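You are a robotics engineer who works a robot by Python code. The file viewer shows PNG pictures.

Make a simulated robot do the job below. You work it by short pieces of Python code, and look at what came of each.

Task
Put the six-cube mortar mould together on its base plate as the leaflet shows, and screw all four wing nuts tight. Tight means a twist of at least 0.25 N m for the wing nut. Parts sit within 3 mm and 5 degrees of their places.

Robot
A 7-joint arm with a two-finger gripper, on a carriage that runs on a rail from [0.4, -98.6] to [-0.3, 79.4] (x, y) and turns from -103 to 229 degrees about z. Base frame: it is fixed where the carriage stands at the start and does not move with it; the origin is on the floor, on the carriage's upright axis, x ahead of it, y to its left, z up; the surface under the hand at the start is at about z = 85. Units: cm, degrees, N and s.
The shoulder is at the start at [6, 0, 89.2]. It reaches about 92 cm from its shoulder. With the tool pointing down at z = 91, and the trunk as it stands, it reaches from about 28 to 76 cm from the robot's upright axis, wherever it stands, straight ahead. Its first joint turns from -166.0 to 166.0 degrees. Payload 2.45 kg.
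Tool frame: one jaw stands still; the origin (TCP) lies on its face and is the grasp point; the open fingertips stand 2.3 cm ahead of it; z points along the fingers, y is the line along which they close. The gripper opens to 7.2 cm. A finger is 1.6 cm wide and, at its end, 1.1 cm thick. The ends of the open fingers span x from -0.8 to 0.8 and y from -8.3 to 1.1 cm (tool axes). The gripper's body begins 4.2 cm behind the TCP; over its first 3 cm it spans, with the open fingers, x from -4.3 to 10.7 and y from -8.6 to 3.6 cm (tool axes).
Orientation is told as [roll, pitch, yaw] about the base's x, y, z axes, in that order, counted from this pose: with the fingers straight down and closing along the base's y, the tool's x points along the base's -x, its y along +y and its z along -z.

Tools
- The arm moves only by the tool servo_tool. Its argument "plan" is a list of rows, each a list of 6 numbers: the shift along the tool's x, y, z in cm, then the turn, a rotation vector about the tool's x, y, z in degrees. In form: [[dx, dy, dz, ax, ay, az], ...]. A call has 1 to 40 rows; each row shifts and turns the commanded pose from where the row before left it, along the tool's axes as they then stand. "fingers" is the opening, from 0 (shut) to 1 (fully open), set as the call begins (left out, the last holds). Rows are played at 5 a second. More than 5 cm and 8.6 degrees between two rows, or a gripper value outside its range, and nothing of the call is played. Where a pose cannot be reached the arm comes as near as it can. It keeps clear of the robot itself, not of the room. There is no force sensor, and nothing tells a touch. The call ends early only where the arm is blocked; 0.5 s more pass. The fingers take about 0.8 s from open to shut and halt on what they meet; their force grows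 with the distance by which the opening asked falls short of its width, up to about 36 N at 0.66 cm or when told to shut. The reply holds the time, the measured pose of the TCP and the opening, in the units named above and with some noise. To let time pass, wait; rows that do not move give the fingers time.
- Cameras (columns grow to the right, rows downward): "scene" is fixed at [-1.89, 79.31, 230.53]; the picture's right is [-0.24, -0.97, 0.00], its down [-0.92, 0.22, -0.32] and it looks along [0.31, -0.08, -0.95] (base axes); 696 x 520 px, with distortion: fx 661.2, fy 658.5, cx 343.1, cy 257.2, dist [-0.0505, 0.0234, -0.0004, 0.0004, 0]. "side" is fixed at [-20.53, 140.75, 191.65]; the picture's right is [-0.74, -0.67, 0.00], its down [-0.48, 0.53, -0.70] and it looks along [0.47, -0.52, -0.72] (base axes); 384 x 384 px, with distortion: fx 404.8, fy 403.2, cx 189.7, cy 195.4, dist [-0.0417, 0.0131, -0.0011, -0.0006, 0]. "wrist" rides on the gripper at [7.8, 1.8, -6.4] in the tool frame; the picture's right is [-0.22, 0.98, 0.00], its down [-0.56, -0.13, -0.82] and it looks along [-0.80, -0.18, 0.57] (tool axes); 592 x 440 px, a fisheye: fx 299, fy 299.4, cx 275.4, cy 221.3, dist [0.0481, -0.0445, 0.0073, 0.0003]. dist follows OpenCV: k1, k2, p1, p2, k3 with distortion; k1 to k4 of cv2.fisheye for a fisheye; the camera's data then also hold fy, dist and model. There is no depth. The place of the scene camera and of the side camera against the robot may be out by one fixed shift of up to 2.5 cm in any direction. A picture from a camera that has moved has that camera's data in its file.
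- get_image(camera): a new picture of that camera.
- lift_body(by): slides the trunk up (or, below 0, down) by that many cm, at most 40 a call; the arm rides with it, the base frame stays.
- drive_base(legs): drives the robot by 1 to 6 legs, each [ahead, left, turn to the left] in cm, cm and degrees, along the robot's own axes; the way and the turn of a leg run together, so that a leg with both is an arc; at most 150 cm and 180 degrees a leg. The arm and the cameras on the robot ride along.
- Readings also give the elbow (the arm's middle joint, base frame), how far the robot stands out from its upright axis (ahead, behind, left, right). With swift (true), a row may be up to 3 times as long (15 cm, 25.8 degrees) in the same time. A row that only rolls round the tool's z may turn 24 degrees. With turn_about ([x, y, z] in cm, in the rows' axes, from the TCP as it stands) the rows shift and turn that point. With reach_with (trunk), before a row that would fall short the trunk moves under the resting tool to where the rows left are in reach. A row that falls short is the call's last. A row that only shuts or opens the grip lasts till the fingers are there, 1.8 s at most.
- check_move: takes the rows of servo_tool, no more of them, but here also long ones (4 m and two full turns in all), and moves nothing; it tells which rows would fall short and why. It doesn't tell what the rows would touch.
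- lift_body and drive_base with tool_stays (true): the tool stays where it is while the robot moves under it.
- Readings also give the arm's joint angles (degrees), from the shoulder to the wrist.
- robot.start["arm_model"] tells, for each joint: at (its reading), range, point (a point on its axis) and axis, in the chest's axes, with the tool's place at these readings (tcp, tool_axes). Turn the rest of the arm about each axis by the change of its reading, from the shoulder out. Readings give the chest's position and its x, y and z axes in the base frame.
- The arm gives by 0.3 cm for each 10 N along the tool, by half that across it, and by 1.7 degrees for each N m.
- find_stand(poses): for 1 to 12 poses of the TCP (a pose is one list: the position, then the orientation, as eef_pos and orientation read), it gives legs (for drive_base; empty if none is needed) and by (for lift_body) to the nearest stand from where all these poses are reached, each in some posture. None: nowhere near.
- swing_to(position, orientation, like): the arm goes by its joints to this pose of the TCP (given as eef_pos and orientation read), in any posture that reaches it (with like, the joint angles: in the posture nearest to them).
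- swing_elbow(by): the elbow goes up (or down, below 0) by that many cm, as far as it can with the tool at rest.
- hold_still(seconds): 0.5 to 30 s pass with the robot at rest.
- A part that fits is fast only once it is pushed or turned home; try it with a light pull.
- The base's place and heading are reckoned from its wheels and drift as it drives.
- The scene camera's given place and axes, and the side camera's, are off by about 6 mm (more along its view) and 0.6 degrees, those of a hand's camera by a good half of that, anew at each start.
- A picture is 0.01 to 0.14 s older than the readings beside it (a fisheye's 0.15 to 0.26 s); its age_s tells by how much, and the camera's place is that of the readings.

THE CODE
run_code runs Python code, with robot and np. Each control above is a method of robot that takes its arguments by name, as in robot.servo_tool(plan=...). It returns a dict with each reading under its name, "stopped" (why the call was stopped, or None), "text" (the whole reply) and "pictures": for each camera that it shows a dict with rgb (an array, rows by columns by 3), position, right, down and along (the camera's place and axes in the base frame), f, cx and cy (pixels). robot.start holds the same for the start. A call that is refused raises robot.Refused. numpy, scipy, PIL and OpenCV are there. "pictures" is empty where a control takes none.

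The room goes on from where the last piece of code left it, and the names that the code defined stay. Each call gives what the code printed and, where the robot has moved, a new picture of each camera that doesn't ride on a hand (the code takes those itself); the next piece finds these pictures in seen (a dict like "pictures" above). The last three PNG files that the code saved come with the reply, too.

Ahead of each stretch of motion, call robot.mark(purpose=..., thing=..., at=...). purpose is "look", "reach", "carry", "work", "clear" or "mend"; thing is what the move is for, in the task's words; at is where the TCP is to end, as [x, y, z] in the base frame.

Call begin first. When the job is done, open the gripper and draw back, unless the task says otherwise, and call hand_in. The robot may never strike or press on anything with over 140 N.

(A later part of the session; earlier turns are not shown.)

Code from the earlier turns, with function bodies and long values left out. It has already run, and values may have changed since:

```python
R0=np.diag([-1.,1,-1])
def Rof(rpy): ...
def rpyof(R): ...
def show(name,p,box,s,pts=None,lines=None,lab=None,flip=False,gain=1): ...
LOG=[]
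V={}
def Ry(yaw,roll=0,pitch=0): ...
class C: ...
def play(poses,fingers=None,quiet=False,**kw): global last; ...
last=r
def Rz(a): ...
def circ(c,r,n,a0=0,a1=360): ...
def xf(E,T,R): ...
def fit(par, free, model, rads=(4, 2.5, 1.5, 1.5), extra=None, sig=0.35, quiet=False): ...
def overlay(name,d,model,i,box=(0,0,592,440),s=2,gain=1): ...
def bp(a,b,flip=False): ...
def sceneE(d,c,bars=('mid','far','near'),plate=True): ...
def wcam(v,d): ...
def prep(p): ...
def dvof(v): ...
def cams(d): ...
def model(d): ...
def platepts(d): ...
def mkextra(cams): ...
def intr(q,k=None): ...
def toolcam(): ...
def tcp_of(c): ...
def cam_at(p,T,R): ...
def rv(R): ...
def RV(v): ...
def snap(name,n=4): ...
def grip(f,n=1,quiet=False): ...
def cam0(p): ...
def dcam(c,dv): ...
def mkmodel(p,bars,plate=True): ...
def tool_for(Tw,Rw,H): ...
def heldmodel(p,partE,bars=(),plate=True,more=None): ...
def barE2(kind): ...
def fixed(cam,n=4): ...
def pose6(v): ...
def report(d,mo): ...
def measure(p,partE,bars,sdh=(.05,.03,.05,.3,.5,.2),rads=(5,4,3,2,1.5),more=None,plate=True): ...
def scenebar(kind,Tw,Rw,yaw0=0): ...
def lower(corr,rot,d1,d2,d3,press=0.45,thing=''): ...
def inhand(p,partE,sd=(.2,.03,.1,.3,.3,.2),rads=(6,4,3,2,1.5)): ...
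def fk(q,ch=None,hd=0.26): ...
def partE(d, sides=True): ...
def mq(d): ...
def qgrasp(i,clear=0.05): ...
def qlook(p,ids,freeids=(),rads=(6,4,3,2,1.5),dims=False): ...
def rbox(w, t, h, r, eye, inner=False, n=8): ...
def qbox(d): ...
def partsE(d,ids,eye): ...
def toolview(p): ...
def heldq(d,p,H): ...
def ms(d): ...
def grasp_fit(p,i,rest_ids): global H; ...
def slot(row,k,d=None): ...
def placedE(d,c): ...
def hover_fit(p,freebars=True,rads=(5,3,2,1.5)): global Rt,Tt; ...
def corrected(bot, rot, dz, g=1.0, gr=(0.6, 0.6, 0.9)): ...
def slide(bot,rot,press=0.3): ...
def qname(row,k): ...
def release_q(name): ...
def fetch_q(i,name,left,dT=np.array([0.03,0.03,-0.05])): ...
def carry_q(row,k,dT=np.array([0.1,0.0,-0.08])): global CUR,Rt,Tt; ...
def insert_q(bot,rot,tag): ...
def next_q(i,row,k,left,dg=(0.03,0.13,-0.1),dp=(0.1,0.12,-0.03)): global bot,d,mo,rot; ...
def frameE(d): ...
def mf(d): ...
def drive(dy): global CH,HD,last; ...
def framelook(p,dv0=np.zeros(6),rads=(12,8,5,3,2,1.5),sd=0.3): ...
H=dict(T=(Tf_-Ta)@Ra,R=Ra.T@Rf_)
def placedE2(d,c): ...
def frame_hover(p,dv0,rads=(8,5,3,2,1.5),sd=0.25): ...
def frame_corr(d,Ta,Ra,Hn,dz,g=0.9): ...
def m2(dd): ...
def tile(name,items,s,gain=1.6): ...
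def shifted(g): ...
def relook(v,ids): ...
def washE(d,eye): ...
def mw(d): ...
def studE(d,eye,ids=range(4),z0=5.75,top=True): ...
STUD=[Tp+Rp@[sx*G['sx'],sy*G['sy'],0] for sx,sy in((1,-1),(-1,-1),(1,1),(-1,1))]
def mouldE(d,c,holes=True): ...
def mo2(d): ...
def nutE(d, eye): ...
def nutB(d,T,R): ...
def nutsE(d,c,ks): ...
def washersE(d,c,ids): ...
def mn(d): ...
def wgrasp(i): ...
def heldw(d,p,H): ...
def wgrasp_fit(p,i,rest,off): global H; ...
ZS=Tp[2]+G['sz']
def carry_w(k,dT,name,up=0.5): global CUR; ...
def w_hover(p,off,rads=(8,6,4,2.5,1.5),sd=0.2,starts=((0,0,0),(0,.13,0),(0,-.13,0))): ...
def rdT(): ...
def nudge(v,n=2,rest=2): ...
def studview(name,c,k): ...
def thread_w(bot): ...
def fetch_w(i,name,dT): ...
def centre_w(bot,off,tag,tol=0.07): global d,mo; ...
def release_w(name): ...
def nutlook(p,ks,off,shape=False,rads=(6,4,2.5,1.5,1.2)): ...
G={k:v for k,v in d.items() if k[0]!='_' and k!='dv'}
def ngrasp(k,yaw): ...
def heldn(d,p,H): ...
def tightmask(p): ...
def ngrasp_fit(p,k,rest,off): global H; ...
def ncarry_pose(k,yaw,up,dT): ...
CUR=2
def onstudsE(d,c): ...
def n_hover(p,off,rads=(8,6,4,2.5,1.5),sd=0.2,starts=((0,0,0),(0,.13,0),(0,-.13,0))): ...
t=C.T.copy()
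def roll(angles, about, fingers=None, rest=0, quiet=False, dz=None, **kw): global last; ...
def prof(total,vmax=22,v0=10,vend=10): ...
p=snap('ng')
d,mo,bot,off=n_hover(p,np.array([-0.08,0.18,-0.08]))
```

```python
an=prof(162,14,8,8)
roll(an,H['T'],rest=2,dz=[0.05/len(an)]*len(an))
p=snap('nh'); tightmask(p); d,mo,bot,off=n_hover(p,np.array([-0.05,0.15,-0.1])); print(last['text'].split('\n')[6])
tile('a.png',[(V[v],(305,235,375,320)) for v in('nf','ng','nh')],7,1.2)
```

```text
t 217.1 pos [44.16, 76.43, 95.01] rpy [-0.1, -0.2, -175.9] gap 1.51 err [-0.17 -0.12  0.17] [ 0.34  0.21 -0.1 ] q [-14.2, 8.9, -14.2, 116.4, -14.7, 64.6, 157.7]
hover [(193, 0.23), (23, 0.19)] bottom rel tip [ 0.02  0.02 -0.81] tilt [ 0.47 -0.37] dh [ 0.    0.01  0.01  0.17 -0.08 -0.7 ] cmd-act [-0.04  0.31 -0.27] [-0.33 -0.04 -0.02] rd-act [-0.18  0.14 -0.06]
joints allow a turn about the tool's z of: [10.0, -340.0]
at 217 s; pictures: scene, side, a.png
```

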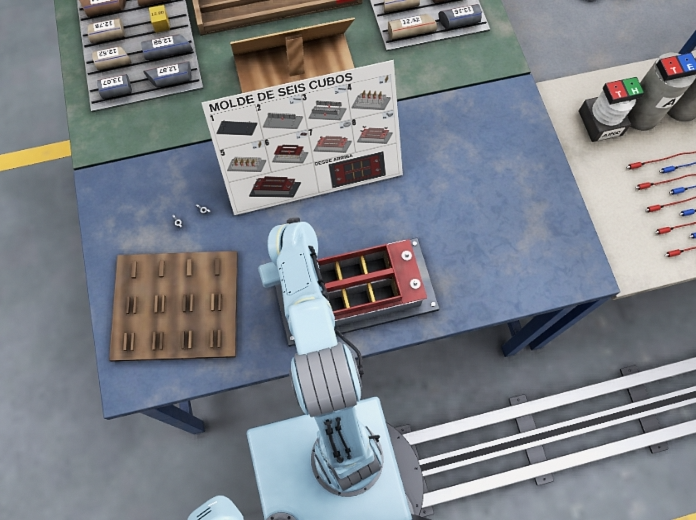

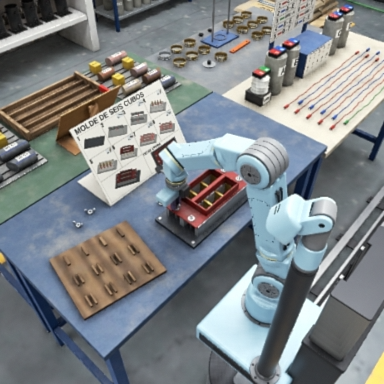

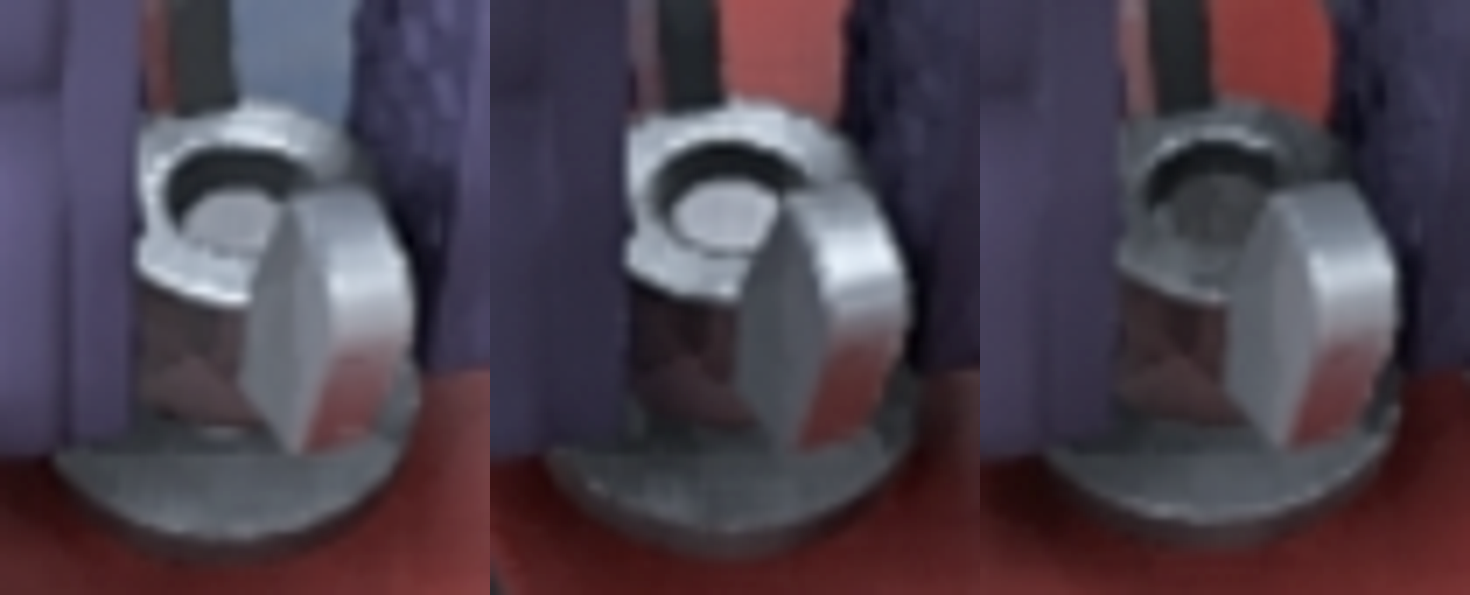

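```python
class N: pass
N.psi=146-322; N.theta=N.psi-1.0; N.turned=322; N.z=ZS-0.82; N.P=(C.T+C.R@H['T'])[:2]; N.dz=-0.13; N.tilt=C.R@Ry(N.psi).T
print(N.P-STUD[CUR][:2],rv(N.tilt))
def npose(psi,clear,z):
    R=N.tilt@Ry(psi); return np.r_[N.P,z]-R@[0,-0.765-clear,0],R
def regrip(back):
    # open, lift over the wings, wind back by `back` degrees, come down between the wings, shut
    t,R=C.T.copy(),C.R.copy(); y=R[:,1]; zg=N.z+2.32+N.dz; zt=max(zg+2.3,97.45+N.dz); t0=np.r_[t[:2],zg]
    ps=[(t0,R),(t0+y*0.2,R),(t0+y*0.35+[0,0,0.8],R),(np.r_[(t+y*0.35)[:2],zt-0.4],R),(np.r_[(t+y*0.35)[:2],zt],R)]
    T1,R1=npose(N.psi+back,0.33,zt); an=np.cumsum(prof(back,23,12,12)); a=ps[-1][0]
    ps+=[(a+(T1-a)*x/back,N.tilt@Ry(N.psi+x)) for x in an]; N.psi+=back
    ps+=[npose(N.psi,0.33,zt-0.6),npose(N.psi,0.33,(zt+zg)/2-0.4),npose(N.psi,0.25,zg+0.25),npose(N.psi,0.03,zg)]
    play(ps,fingers=0.35,quiet=True); grip(0,1)
def nfit(p,sdyaw=4,quiet=False):
    # the nut in the hand, from the wing angle expected
    global H
    tightmask(p); H=dict(T=np.array([0,-0.755,2.32]) if N.fresh else H['T'],R=Ry(N.psi).T@Rz(N.psi+((N.theta-N.psi+90)%180-90))); best=None
    def mo(d): return [heldn(d,p,H)[0]]
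    for a0 in(0,-6,6,-14,-24,-36):
        d=fit(dict(G,dh=np.array([0,0,0,0,0,a0*1.])),dict(dh=np.array([.1 if N.fresh else .03,.02,.1 if N.fresh else .03,.3,.3,sdyaw])),mo,rads=(5,3,2,1.5),quiet=True); sc=d['_M'][0][2].sum()/(0.4+(d['_fit'][0][1] or 9))
        if best is None or sc>best[0]*1.05: best=(sc,d)
    d=best[1]; _,Th,Rh=heldn(d,p,H); H=dict(T=Th,R=Rh); w=Ry(0)@Rh[:,0]; phi=-np.degrees(np.arctan2(w[1],w[0])); N.fresh=False
    print('nut',d['_fit'],'H',Th,'phi',round(phi,1),'expected',round(-((N.theta-N.psi+90)%180-90),1)); d['dh']=np.zeros(6); return d,mo,phi
def stroke(a,vend=8,rest=0):
    an=prof(a,14,8,vend); roll(an,H['T'],dz=np.array(an)/360*0.125,rest=rest); N.psi-=a; N.theta-=a; N.turned+=a; N.z-=a/360*0.125
regrip(330); N.fresh=True
p=snap('ni'); d,mo,phi=nfit(p); overlay('a.png',d,mo,0,(280,200,420,335),6,gain=1.2)
```

```text
[-0.02  0.32] [-0.25 -0.    0.2 ]
t 223.1 pos [43.74, 76.55, 95.05] rpy [0.3, 0.1, 153.8] gap 1.48 err [-0.06 -0.02  0.  ] [-0.06  0.04 -0.4 ] q [9.8, 8.3, 13.0, 117.1, -20.0, 64.5, -166.0] rows 1
nut [(17, 0.34)] H [-0.04 -0.74  2.36] phi -32.8 expected -29.0
at 223 s; pictures: scene, side, a.png
```

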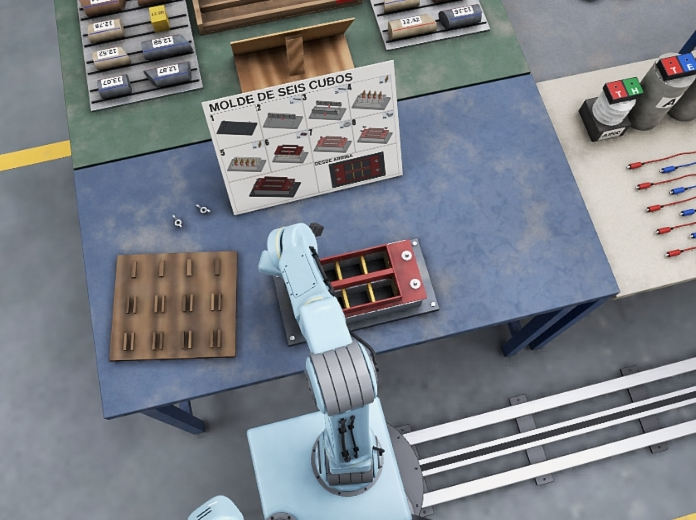

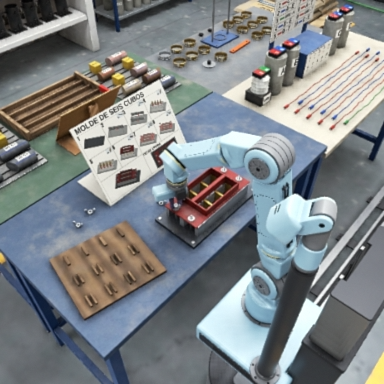

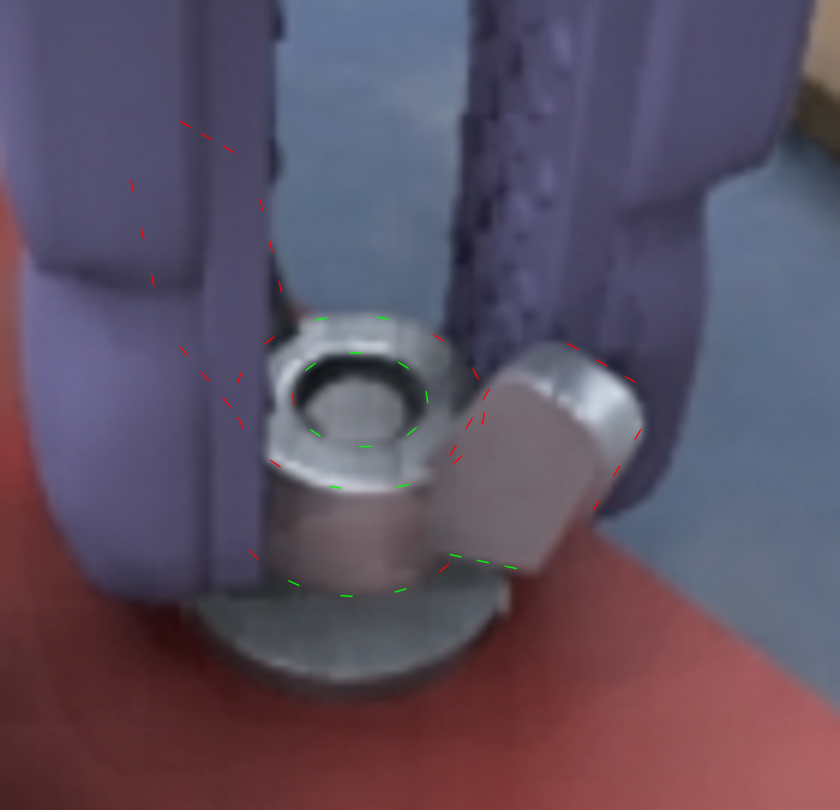

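```python
def heldn(d,p,H):
    tc=toolview(p); Th=H['T']+d['dh'][:3]; Rh=RV(d['dh'][3:])@H['R']; g=p['gap']; I=np.eye(3); Z=np.zeros(3)
    return (tc,xf(nutE(d,(tc['position']-Th)@Rh),Th,Rh),nutB(d,Th,Rh)+[(Z,I,[-.85,0.02,-4],[.9,1.3,2.1]),(Z,I,[-.8,-g-1.3,-4],[.8,-g-.05,2.1])],None),Th,Rh
d,mo,phi=nfit(p); N.theta=N.psi-phi
stroke(334,rest=2)
p=snap('nj'); d,mo,phi=nfit(p); overlay('a.png',d,mo,0,(280,200,420,335),5,gain=1.2)
d,mo,bot,off=n_hover(p,np.array([-0.12,0.15,-0.08])); print(N.turned,N.z-ZS)
```

```text
nut [(29, 0.38)] H [-0.03 -0.74  2.35] phi -31.2 expected -29.0
t 228.6 pos [44.08, 76.46, 94.98] rpy [0.2, 0.0, 179.6] gap 1.37 err [-0.04 -0.05  0.05] [ 0.05 -0.   -0.6 ] q [-21.5, 9.1, -22.2, 116.7, -13.4, 64.4, 160.9]
nut [(28, 0.4)] H [-0.04 -0.72  2.34] phi -29.5 expected -31.2
hover [(182, 0.3), (27, 0.37)] bottom rel tip [ 0.03  0.02 -0.91] tilt [ 0.39 -0.18] dh [-0.    0.   -0.01  0.08 -0.36 -0.24] cmd-act [-0.11  0.25 -0.16] [-0.2   0.11  0.16] rd-act [-0.15  0.15 -0.08]
656 -0.9359722222222189
at 229 s; pictures: scene, side, a.png
```

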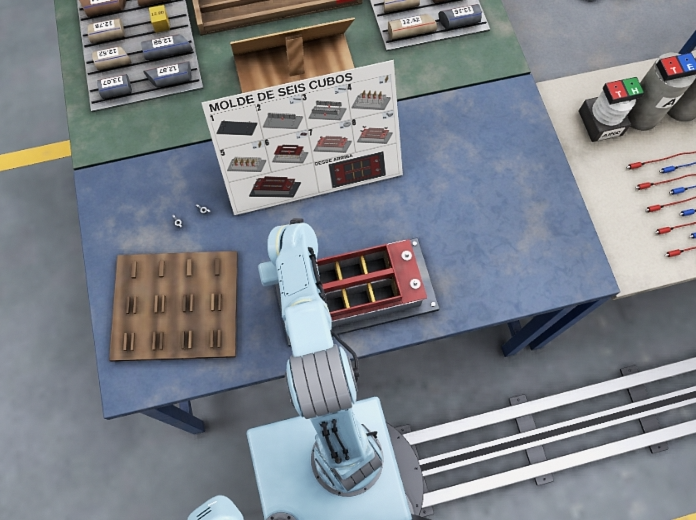

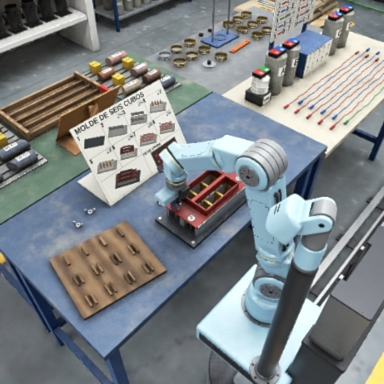

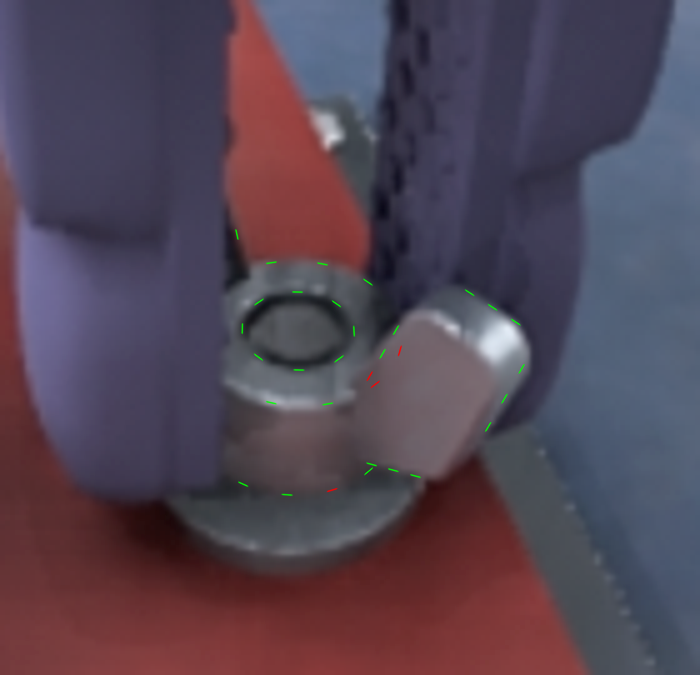

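```python
N.theta=N.psi-phi
regrip(232); N.fresh=True
p=snap('nk'); d,mo,phi=nfit(p); N.theta=N.psi-phi; overlay('b.png',d,mo,0,(280,200,420,335),4,gain=1.2)
if abs(H['T'][0])<0.25 and 1.3<last['finger_gap']<1.65:
    stroke(232,rest=2)
    p=snap('nl'); d,mo,phi=nfit(p); overlay('a.png',d,mo,0,(280,200,420,335),4,gain=1.2)
    d,mo,bot,off=n_hover(p,np.array([-0.12,0.15,-0.08])); print(N.turned,N.z-ZS)
```

```text
t 234.4 pos [43.43, 77.67, 95.08] rpy [-0.1, 0.1, 52.1] gap 1.39 err [-0.08 -0.1   0.15] [ 0.11 -0.02 -0.1 ] q [-4.8, 7.8, -1.3, 117.6, -17.3, 64.0, -65.3] rows 1
nut [(39, 0.25)] H [ 0.   -0.73  2.41] phi 22.0 expected 22.5
t 238.5 pos [44.07, 76.42, 95.12] rpy [0.2, -0.1, 179.9] gap 1.36 err [-0.02 -0.17  0.27] [ 0.05  0.1  -0.3 ] q [-26.6, 9.4, -27.8, 116.9, -12.4, 64.4, 159.5]
nut [(37, 0.37)] H [-0.   -0.7   2.42] phi 22.2 expected 22.0
hover [(182, 0.32), (37, 0.42)] bottom rel tip [ 0.01  0.02 -1.02] tilt [ 0.14 -0.1 ] dh [-0.    0.   -0.    0.07 -0.21 -0.03] cmd-act [-0.09  0.3  -0.21] [-0.08  0.14 -0.08] rd-act [-0.14  0.12  0.01]
888 -1.0165277777777675
at 239 s; pictures: scene, side, b.png, a.png
```

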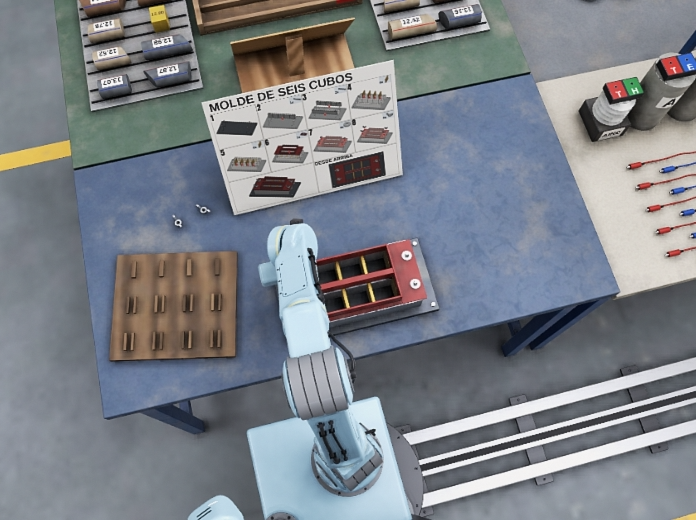

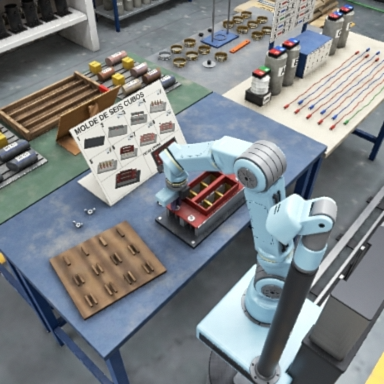

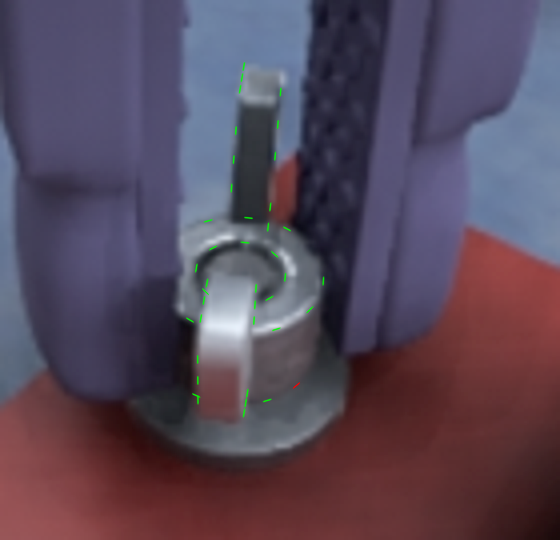

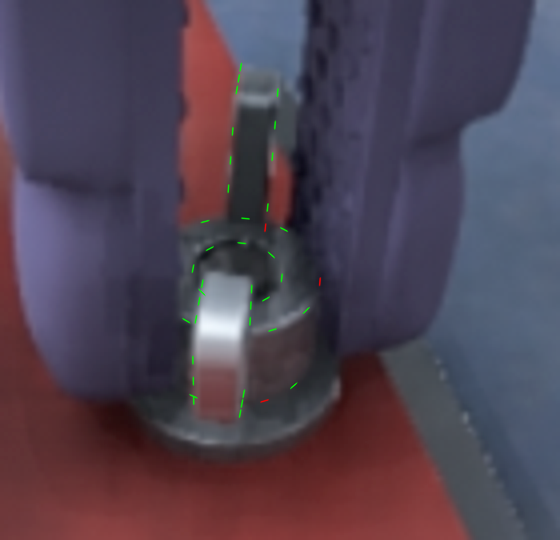

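```python
N.theta=N.psi-phi; N.dz=-0.19
regrip(332); N.fresh=True
p=snap('nm'); d,mo,phi=nfit(p); N.theta=N.psi-phi
if abs(H['T'][0])<0.25 and 1.3<last['finger_gap']<1.65:
    stroke(270,rest=2)
    p=snap('nn'); d,mo,phi=nfit(p); overlay('a.png',d,mo,0,(280,200,420,335),5,gain=1.2)
    d,mo,bot,off=n_hover(p,np.array([-0.12,0.15,-0.08])); print(N.turned,N.z-ZS)
```

```text
t 245.7 pos [43.61, 76.35, 94.91] rpy [0.3, 0.1, 152.2] gap 1.49 err [-0.16 -0.23  0.12] [-0.06  0.05 -0.  ] q [0.9, 8.0, 3.1, 117.3, -18.1, 64.1, -166.4] rows 1
nut [(30, 0.28)] H [ 0.02 -0.73  2.45] phi -5.7 expected -5.8
t 250.3 pos [44.63, 76.72, 94.9] rpy [0.0, 0.0, -118.0] gap 1.39 err [-0.14 -0.14  0.2 ] [ 0.25  0.   -0.2 ] q [-26.8, 10.2, -28.1, 115.9, -11.7, 64.6, 96.8]
nut [(29, 0.33)] H [ 0.1  -0.73  2.51] phi -21.1 expected -5.7
hover [(243, 0.38), (29, 0.33)] bottom rel tip [-0.06 -0.05 -1.19] tilt [0.37 0.52] dh [ 0.    0.   -0.   -0.03 -0.15 -0.12] cmd-act [ 0.06  0.37 -0.29] [-0.13 -0.22 -0.24] rd-act [-0.09  0.19 -0.04]
1158 -1.1102777777777675
at 250 s; pictures: scene, side, a.png
```

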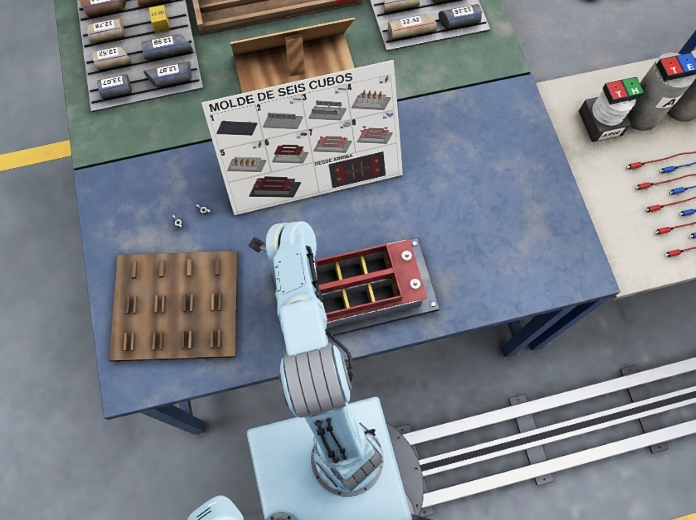

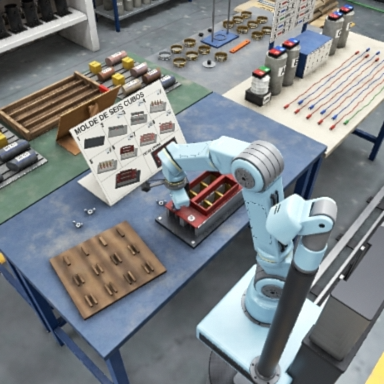

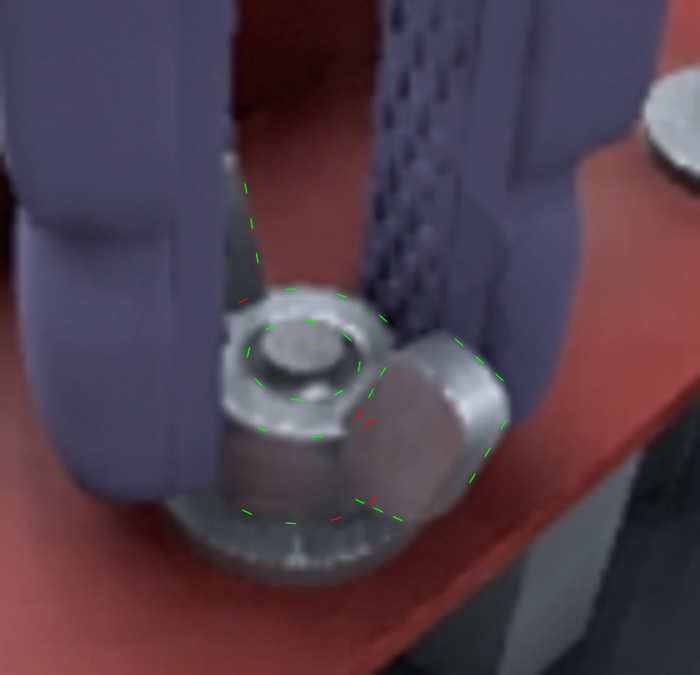

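```python
N.theta=N.psi-phi; TL=[]
def tstep(a,tag,img=None):
    global d,mo,phi
    n=max(1,int(np.ceil(a/6))); roll([a/n]*n,[0.03,-0.73],rest=2); N.psi-=a
    lag=rv(Rof(last['orientation'])@C.R.T)[2]
    p=snap(tag); th0=N.theta; N.theta=N.psi-phi; d,mo,phi=nfit(p); N.theta=N.psi-phi
    if img: overlay(img,d,mo,0,(280,200,420,335),4,gain=1.2)
    _,jr=fk(last['joint angles'],CH,HD)
    print('>> psi',N.psi,'nut angle',round(N.theta,1),'nut moved',round(th0-N.theta,1),'yaw lag',round(lag,2),'by joints',round(rv(jr@C.R.T)[2],2),'gap',last['finger_gap']); return lag
for l in LOG[-12:]:
    if 'cR' in l: print(l['time'],round(rv(Rof(l['orientation'])@l['cR'].T)[2],2),round(rv(fk(l['joint angles'],CH,HD)[1]@l['cR'].T)[2],2),l['finger_gap'])
tstep(14,'no','a.png')
```

```text
210.9 -0.5 -0.51 1.51
214.0 -0.1 -0.08 1.51
217.1 -0.1 -0.16 1.51
222.4 -0.5 -0.52 2.49
223.1 -0.4 -0.46 1.48
228.6 -0.6 -0.62 1.37
233.6 -0.1 -0.13 2.52
234.4 -0.1 -0.02 1.39
238.5 -0.3 -0.24 1.36
244.2 -0.0 0.15 2.49
245.7 -0.0 0.15 1.49
250.3 -0.2 -0.06 1.39
t 251.4 pos [44.4, 76.54, 94.98] rpy [-0.1, -0.3, -131.5] gap 1.39 err [-0.27 -0.18  0.28] [0.09 0.28 0.3 ] q [-28.3, 10.4, -30.0, 116.0, -11.5, 65.0, 109.8]
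nut [(27, 0.45)] H [ 0.11 -0.73  2.5 ] phi -21.4 expected -21.1
>> psi -132 nut angle -110.6 nut moved 13.7 yaw lag 0.3 by joints 0.25 gap 1.39
at 251 s; pictures: scene, side, a.png
```

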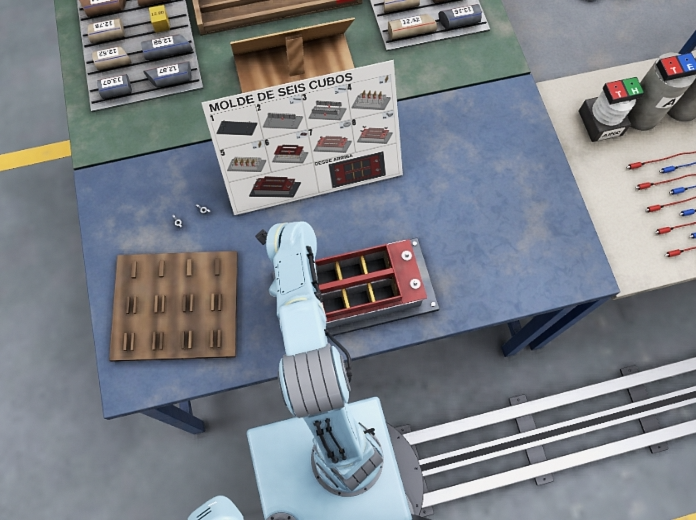

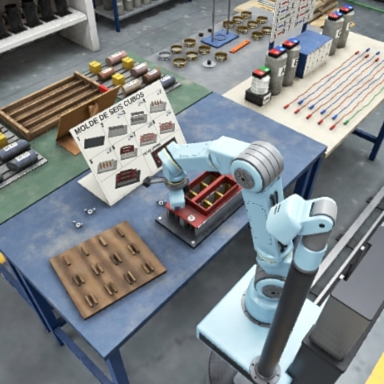

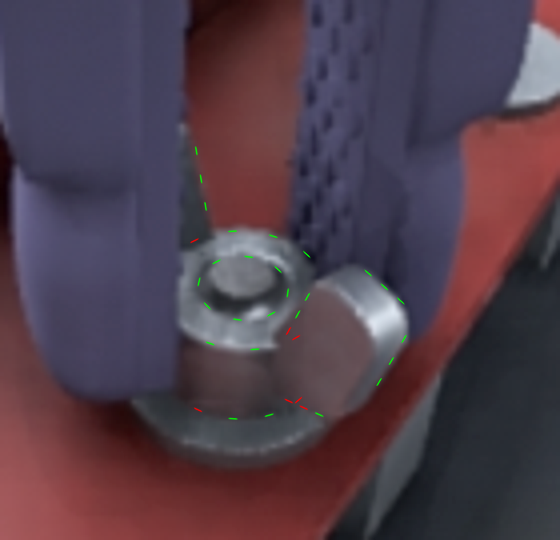

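```python
for k in range(3):
    lag=tstep(10,'np%d'%k,'a.png')
    if lag>0.75 or phi<-27: break
```

```text
t 252.3 pos [44.39, 76.48, 94.95] rpy [0.0, -0.4, -141.6] gap 1.39 err [-0.18 -0.15  0.25] [0.   0.31 0.2 ] q [-29.5, 10.3, -31.4, 116.2, -11.3, 64.9, 119.7]
nut [(29, 0.45)] H [ 0.12 -0.72  2.49] phi -22.1 expected -21.4
>> psi -142 nut angle -119.9 nut moved 9.3 yaw lag 0.2 by joints 0.09 gap 1.39
t 253.3 pos [44.29, 76.41, 94.89] rpy [0.0, -0.1, -151.8] gap 1.39 err [-0.17 -0.16  0.19] [ 0.2   0.09 -0.  ] q [-30.7, 10.2, -32.8, 116.5, -10.9, 64.6, 129.5]
nut [(26, 0.38)] H [ 0.13 -0.72  2.49] phi -22.2 expected -22.1
>> psi -152 nut angle -129.8 nut moved 9.9 yaw lag -0.0 by joints 0.01 gap 1.39
t 254.2 pos [44.26, 76.48, 94.88] rpy [0.1, -0.1, -161.8] gap 1.39 err [-0.08 -0.04  0.18] [ 0.12  0.06 -0.  ] q [-32.0, 10.2, -34.3, 116.7, -10.7, 64.6, 139.3]
nut [(25, 0.4)] H [ 0.13 -0.71  2.48] phi -22.2 expected -22.2
>> psi -162 nut angle -139.8 nut moved 10.0 yaw lag -0.0 by joints -0.1 gap 1.39
at 254 s; pictures: scene, side, a.png
```

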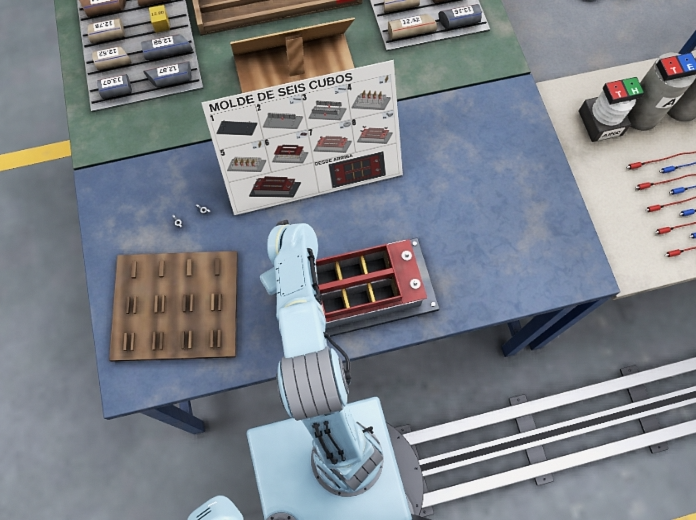

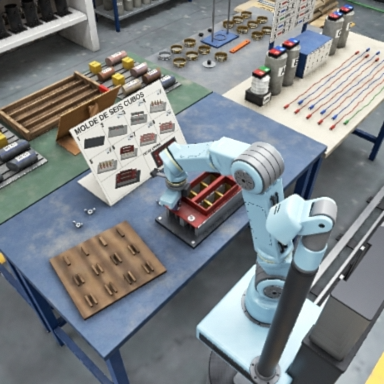

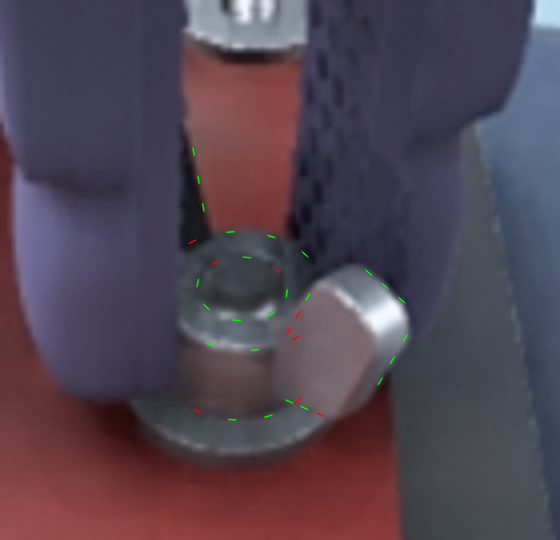

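```python
N.turned=1187; N.z=ZS-1.13; N.dz=-0.3
regrip(225); N.fresh=True
p=snap('nq'); d,mo,phi=nfit(p); N.theta=N.psi-phi
def tstep(a,tag,img=None):
    global d,mo,phi
    an=prof(a,12,7,5); roll(an,[H['T'][0],-0.72],rest=2,dz=np.array(an)/360*0.125,quiet=True); N.psi-=a
    lag=rv(Rof(last['orientation'])@C.R.T)[2]
    p=snap(tag); th0=N.theta; N.theta=N.psi-phi; d,mo,phi=nfit(p); N.theta=N.psi-phi; N.turned+=th0-N.theta; N.z-=(th0-N.theta)/2880
    if img: overlay(img,d,mo,0,(280,200,420,335),4,gain=1.2)
    _,jr=fk(last['joint angles'],CH,HD)
    print('>> psi',N.psi,'turned',round(N.turned),'nut moved',round(th0-N.theta,1),'of',a,'yaw lag',round(lag,2),'by joints',round(rv(jr@C.R.T)[2],2),'gap',last['finger_gap'],'err',np.array(last['eef_pos'])-C.T,'j7',last['joint angles'][6]); return lag,a-(th0-N.theta)
for k,a in enumerate((60,45,45,40,40)):
    lag,slip=tstep(a,'nr%d'%k,'a.png')
    if lag>0.6 or slip>4: break
```

```text
Traceback (most recent call last):
  File "code85", line 3, in <module>
    regrip(225); N.fresh=True
    ~~~~~~^^^^^
  File "code79", line 14, in regrip
    play(ps,fingers=0.35,quiet=True); grip(0,1)
    ~~~~^^^^^^^^^^^^^^^^^^^^^^^^^^^^
  File "code8", line 39, in play
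    r=robot.servo_tool(**a); last=r
Refused: row 7 steps farther than a row can; nothing moved
at 254 s; pictures: scene, side
```

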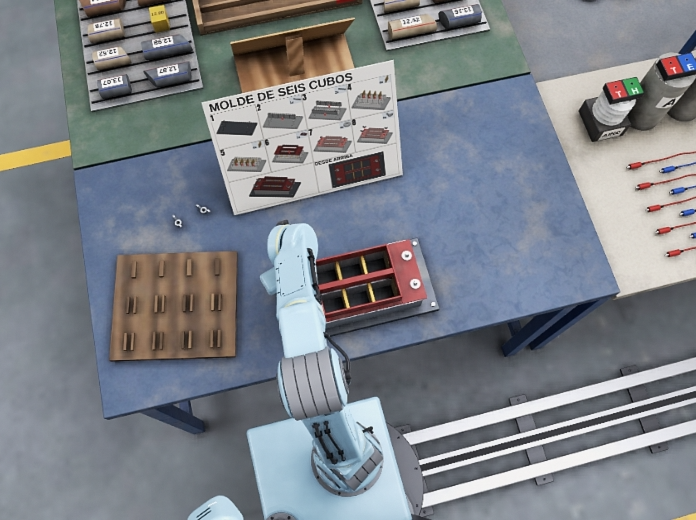

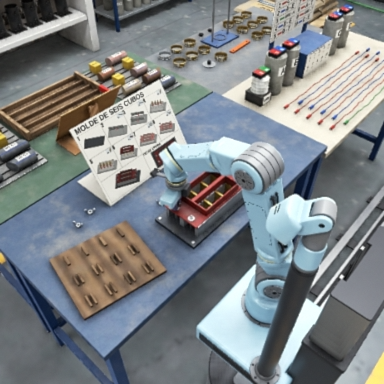

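```python
N.psi=-162
def regrip(back):
    t,R=C.T.copy(),C.R.copy(); y=R[:,1]; zg=N.z+2.32+N.dz; zt=max(zg+2.4,97.3); t0=np.r_[t[:2],max(zg,t[2])]
    ps=[(t0,R),(t0+y*0.2,R),(t0+y*0.35+[0,0,0.8],R),(np.r_[(t+y*0.35)[:2],zt-0.4],R),(np.r_[(t+y*0.35)[:2],zt],R)]
    psi=N.psi+back; T1,R1=npose(psi,0.33,zt); an=np.cumsum(prof(back,23,12,12)); a=ps[-1][0]; v=T1-a; v*=min(1,0.18*len(an)/np.linalg.norm(v))
    ps+=[(a+v*(i+1)/len(an),N.tilt@Ry(N.psi+x)) for i,x in enumerate(an)]
    ps+=[npose(psi,0.33,zt-0.5),npose(psi,0.33,(zt+zg)/2-0.4),npose(psi,0.25,zg+0.25),npose(psi,0.03,zg)]
    play(ps,fingers=0.35,quiet=True); N.psi=psi; grip(0,1); N.fresh=True
print(rpyof(C.R))
regrip(225)
p=snap('nq'); d,mo,phi=nfit(p); N.theta=N.psi-phi
def tstep(a,tag,img=None):
    global d,mo,phi
    an=prof(a,12,7,5); roll(an,[H['T'][0],-0.72],rest=2,dz=np.array(an)/360*0.125,quiet=True); N.psi-=a
    lag=rv(Rof(last['orientation'])@C.R.T)[2]
    p=snap(tag); th0=N.theta; N.theta=N.psi-phi; d,mo,phi=nfit(p); N.theta=N.psi-phi; N.turned+=th0-N.theta; N.z-=(th0-N.theta)/2880
    if img: overlay(img,d,mo,0,(280,200,420,335),4,gain=1.2)
    _,jr=fk(last['joint angles'],CH,HD)
    print('>> psi',N.psi,'turned',round(N.turned),'nut moved',round(th0-N.theta,1),'of',a,'yaw lag',round(lag,2),'by joints',round(rv(jr@C.R.T)[2],2),'gap',last['finger_gap'],'err',np.array(last['eef_pos'])-C.T,'j7',last['joint angles'][6]); return lag,a-(th0-N.theta)
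for k,a in enumerate((60,45,45,40,40)):
    lag,slip=tstep(a,'nr%d'%k,'a.png')
    if lag>0.6 or slip>4: break
```

```text
[   0.24   -0.08 -161.8 ]
t 259.6 pos [43.4, 77.38, 94.78] rpy [-0.2, 0.1, 63.1] gap 1.42 err [-0.03 -0.26  0.22] [ 0.07 -0.13 -0.1 ] q [-12.4, 7.8, -10.1, 118.1, -15.6, 63.2, -78.0] rows 1
nut [(35, 0.43)] H [-0.1  -0.74  2.42] phi 23.3 expected 22.8
nut [(38, 0.56)] H [-0.12 -0.72  2.42] phi 22.8 expected 23.3
>> psi 3 turned 1247 nut moved 59.5 of 60 yaw lag 0.1 by joints 0.01 gap 1.42 err [ 0.01 -0.3   0.22] j7 -19.5
nut [(34, 0.5)] H [-0.12 -0.71  2.43] phi 22.8 expected 22.8
>> psi -42 turned 1292 nut moved 45.0 of 45 yaw lag 0.1 by joints 0.13 gap 1.42 err [-0.07 -0.27  0.27] j7 23.6
nut [(37, 0.57)] H [-0.11 -0.7   2.44] phi 22.1 expected 22.8
>> psi -87 turned 1336 nut moved 44.2 of 45 yaw lag 0.1 by joints 0.12 gap 1.42 err [ 0.02 -0.3   0.19] j7 65.0
nut [(36, 0.45)] H [-0.13 -0.71  2.41] phi 22.1 expected 22.1
>> psi -127 turned 1376 nut moved 40.0 of 40 yaw lag -0.0 by joints 0.04 gap 1.38 err [-0.2  -0.41  0.31] j7 102.1
nut [(34, 0.5)] H [-0.11 -0.7   2.42] phi 22.5 expected 22.1
>> psi -167 turned 1416 nut moved 40.4 of 40 yaw lag -0.0 by joints -0.15 gap 1.38 err [-0.15 -0.28  0.36] j7 139.5
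at 267 s; pictures: scene, side, a.png
```

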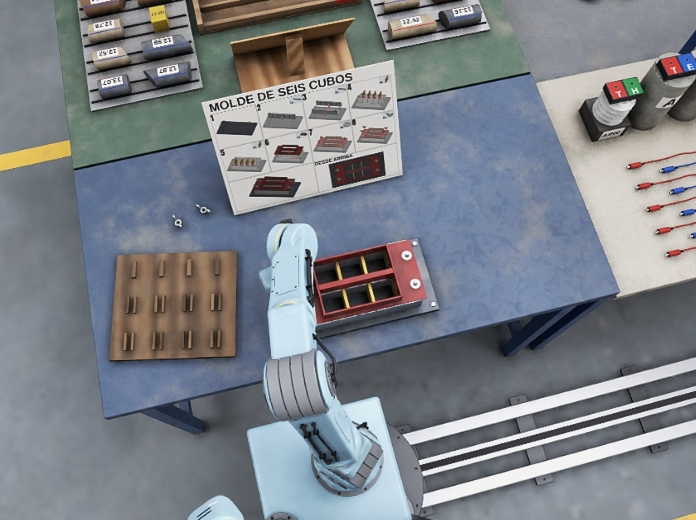

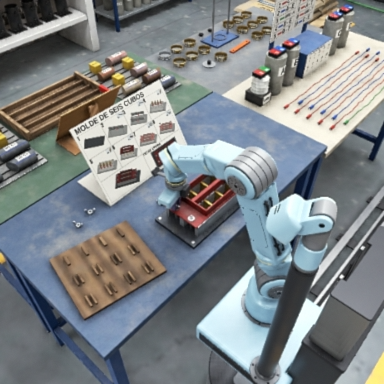

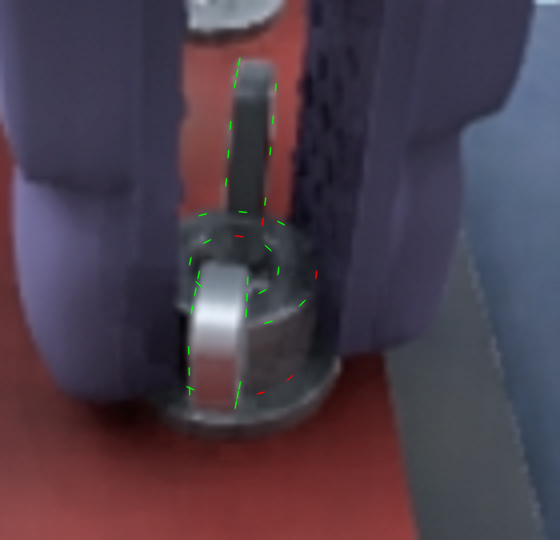

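```python
def depth(v,show_=None):
    # stud tip and washer against the held nut, all in the tool frame
    p=V[v]; tc=toolview(p); g=p['gap']; I=np.eye(3); Z=np.zeros(3)
    def mo(d):
        hv,Th,Rh=heldn(d,p,H); Tw=Th+[d['wo'][0],d['wo'][1],d['gapw']]; eye=(tc['position']-Tw)@R0; a=np.degrees(np.arctan2(eye[1],eye[0]))
        E=xf(np.vstack([circ([0,0,0],d['wr'],16,a-70,a+70),circ([0,0,-d['wt']],d['wr'],12,a-60,a+60)]),Tw,R0)
        return [hv,(tc,E,hv[2],None)]
    d=fit(dict(G,dh=np.zeros(6),wo=np.zeros(2),gapw=0.05),dict(dh=np.array([.03,.02,.03,.3,.3,1]),wo=.025,gapw=.2),mo,rads=(4,2.5,1.5),quiet=True); print(v,d['_fit'],'gap',round(d['gapw'],3),d['wo'],d['dh'])
    if show_: overlay(show_,d,mo,1,(290,230,400,335),8,gain=1.5)
depth('nr4','a.png')
for v in('nr1','nr2','nr3','nr4'):
    p=V[v]; _l,_T,_R=last,C.T,C.R; last={'joint angles':p['q'],'eef_pos':p['T']}; C.T,C.R=p['cT'],p['cR']
    d,mo,bot,off=n_hover(p,np.array([-0.08,0.15,-0.05])); last,C.T,C.R=_l,_T,_R
print(last['joint angles'])
tile('b.png',[(V[v],(300,235,380,325)) for v in('nl','nq','nr2','nr4')],5,1.4)
```

```text
nr4 [(34, 0.45), (17, 0.19)] gap -0.025 [ 0. -0.] [ 0.01  0.    0.01 -0.01 -0.14 -0.03]
hover [(239, 0.32), (35, 0.41)] bottom rel tip [ 0.02 -0.01 -1.2 ] tilt [-0.69  0.34] dh [ 0.   -0.    0.   -0.23 -0.34 -0.03] cmd-act [-0.03  0.46 -0.37] [-0.07  0.16 -0.58] rd-act [-0.1   0.17 -0.07]
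hover [(195, 0.31), (37, 0.72)] bottom rel tip [ 0.03 -0.02 -1.25] tilt [-0.04  0.95] dh [-0.    0.    0.   -0.16 -0.5  -0.34] cmd-act [-0.04  0.45 -0.34] [ 0.05 -0.18 -0.46] rd-act [-0.08  0.12 -0.1 ]
hover [(250, 0.39), (35, 0.5)] bottom rel tip [-0.05 -0.06 -1.26] tilt [0.4 0.8] dh [-0.01 -0.   -0.01 -0.03 -0.25 -0.36] cmd-act [ 0.02  0.48 -0.33] [ 0.2  -0.19 -0.33] rd-act [-0.14  0.1  -0.  ]
hover [(236, 0.37), (34, 0.47)] bottom rel tip [-0.01  0.02 -1.24] tilt [ 0.73 -0.01] dh [ 0.    0.    0.    0.   -0.41 -0.04] cmd-act [-0.02  0.41 -0.37] [-0.39 -0.18 -0.02] rd-act [-0.16  0.13 -0.01]
[-43.4, 12.6, -48.1, 116.5, -6.5, 65.3, 139.5]
at 267 s; pictures: a.png, b.png
```

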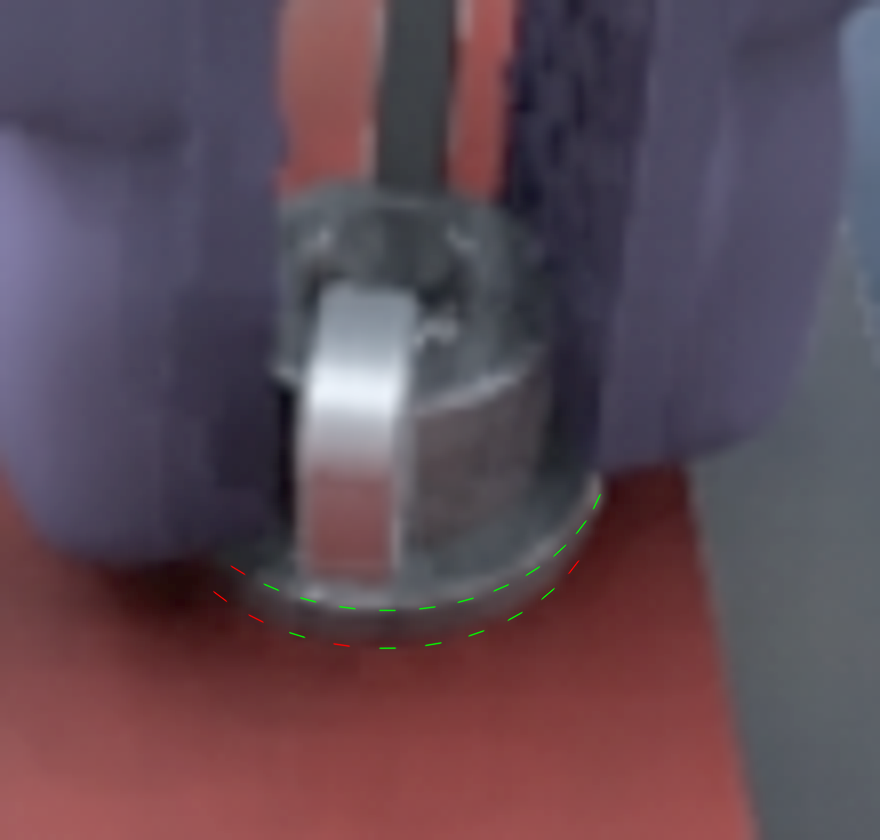

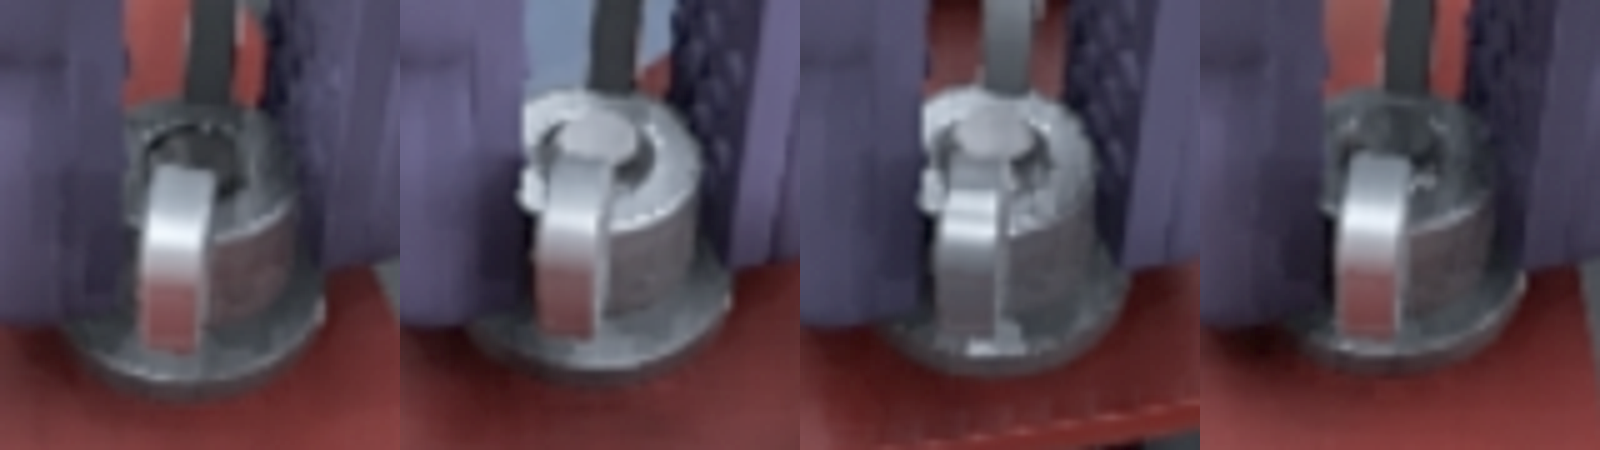

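```python
p=V['nr4']; d,mo,phi=nfit(p)
lag,slip=tstep(25,'ns','a.png'); print(last['text'].split('\n')[6])
```

```text
nut [(34, 0.46)] H [-0.1  -0.7   2.44] phi 22.5 expected 22.5
nut [(36, 0.53)] H [-0.11 -0.7   2.43] phi 22.0 expected 22.5
>> psi -192 turned 1441 nut moved 24.5 of 25 yaw lag 0.3 by joints 0.17 gap 1.38 err [-0.11 -0.2   0.21] j7 162.6
joints allow a turn about the tool's z of: [130.0, -350.0]
at 269 s; pictures: scene, side, a.png
```

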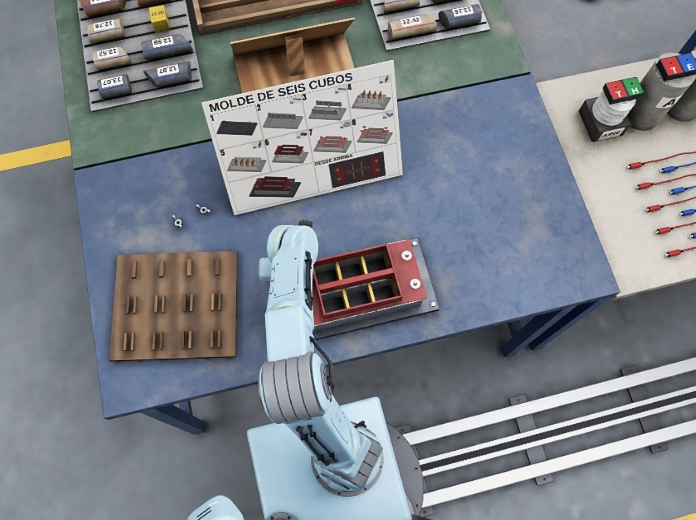

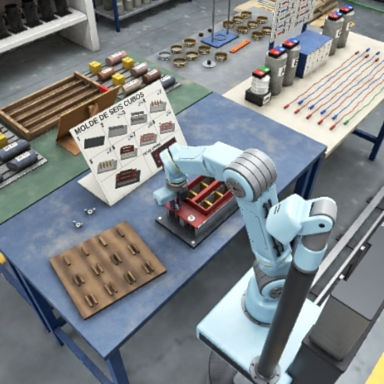

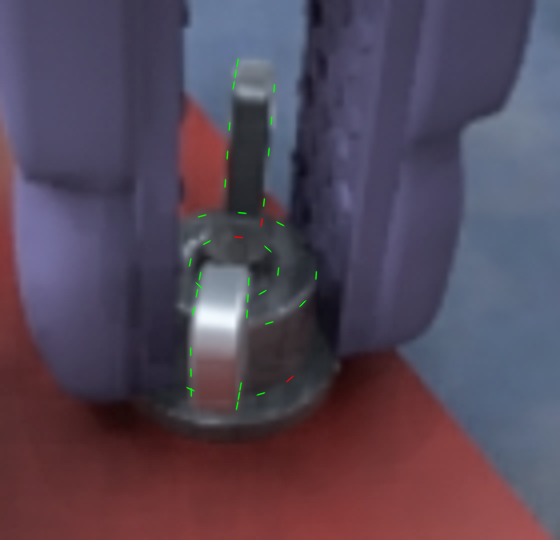

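```python
N.P=N.P+[0.02,0.08]; N.z=ZS-1.22; N.dz=-0.33
regrip(180)
p=snap('nt'); d,mo,phi=nfit(p); N.theta=N.psi-phi
for k,a in enumerate((30,30,30,30,30)):
    lag,slip=tstep(a,'nu%d'%k,'a.png')
    if lag>0.6 or slip>4: break
```

```text
t 273.6 pos [44.43, 77.77, 94.83] rpy [-0.1, 0.0, -11.8] gap 1.42 err [ 0.1  -0.37  0.39] [ 0.15  0.02 -0.  ] q [-29.7, 10.2, -29.3, 116.4, -11.6, 64.3, -7.5] rows 1
nut [(38, 0.43)] H [ 0.01 -0.74  2.51] phi 21.6 expected 22.0
nut [(33, 0.27)] H [-0.01 -0.74  2.51] phi 11.1 expected 21.6
>> psi -42 turned 1460 nut moved 19.4 of 30 yaw lag 0.6 by joints 0.44 gap 1.43 err [-0.09 -0.26  0.38] j7 20.8
at 275 s; pictures: scene, side, a.png
```

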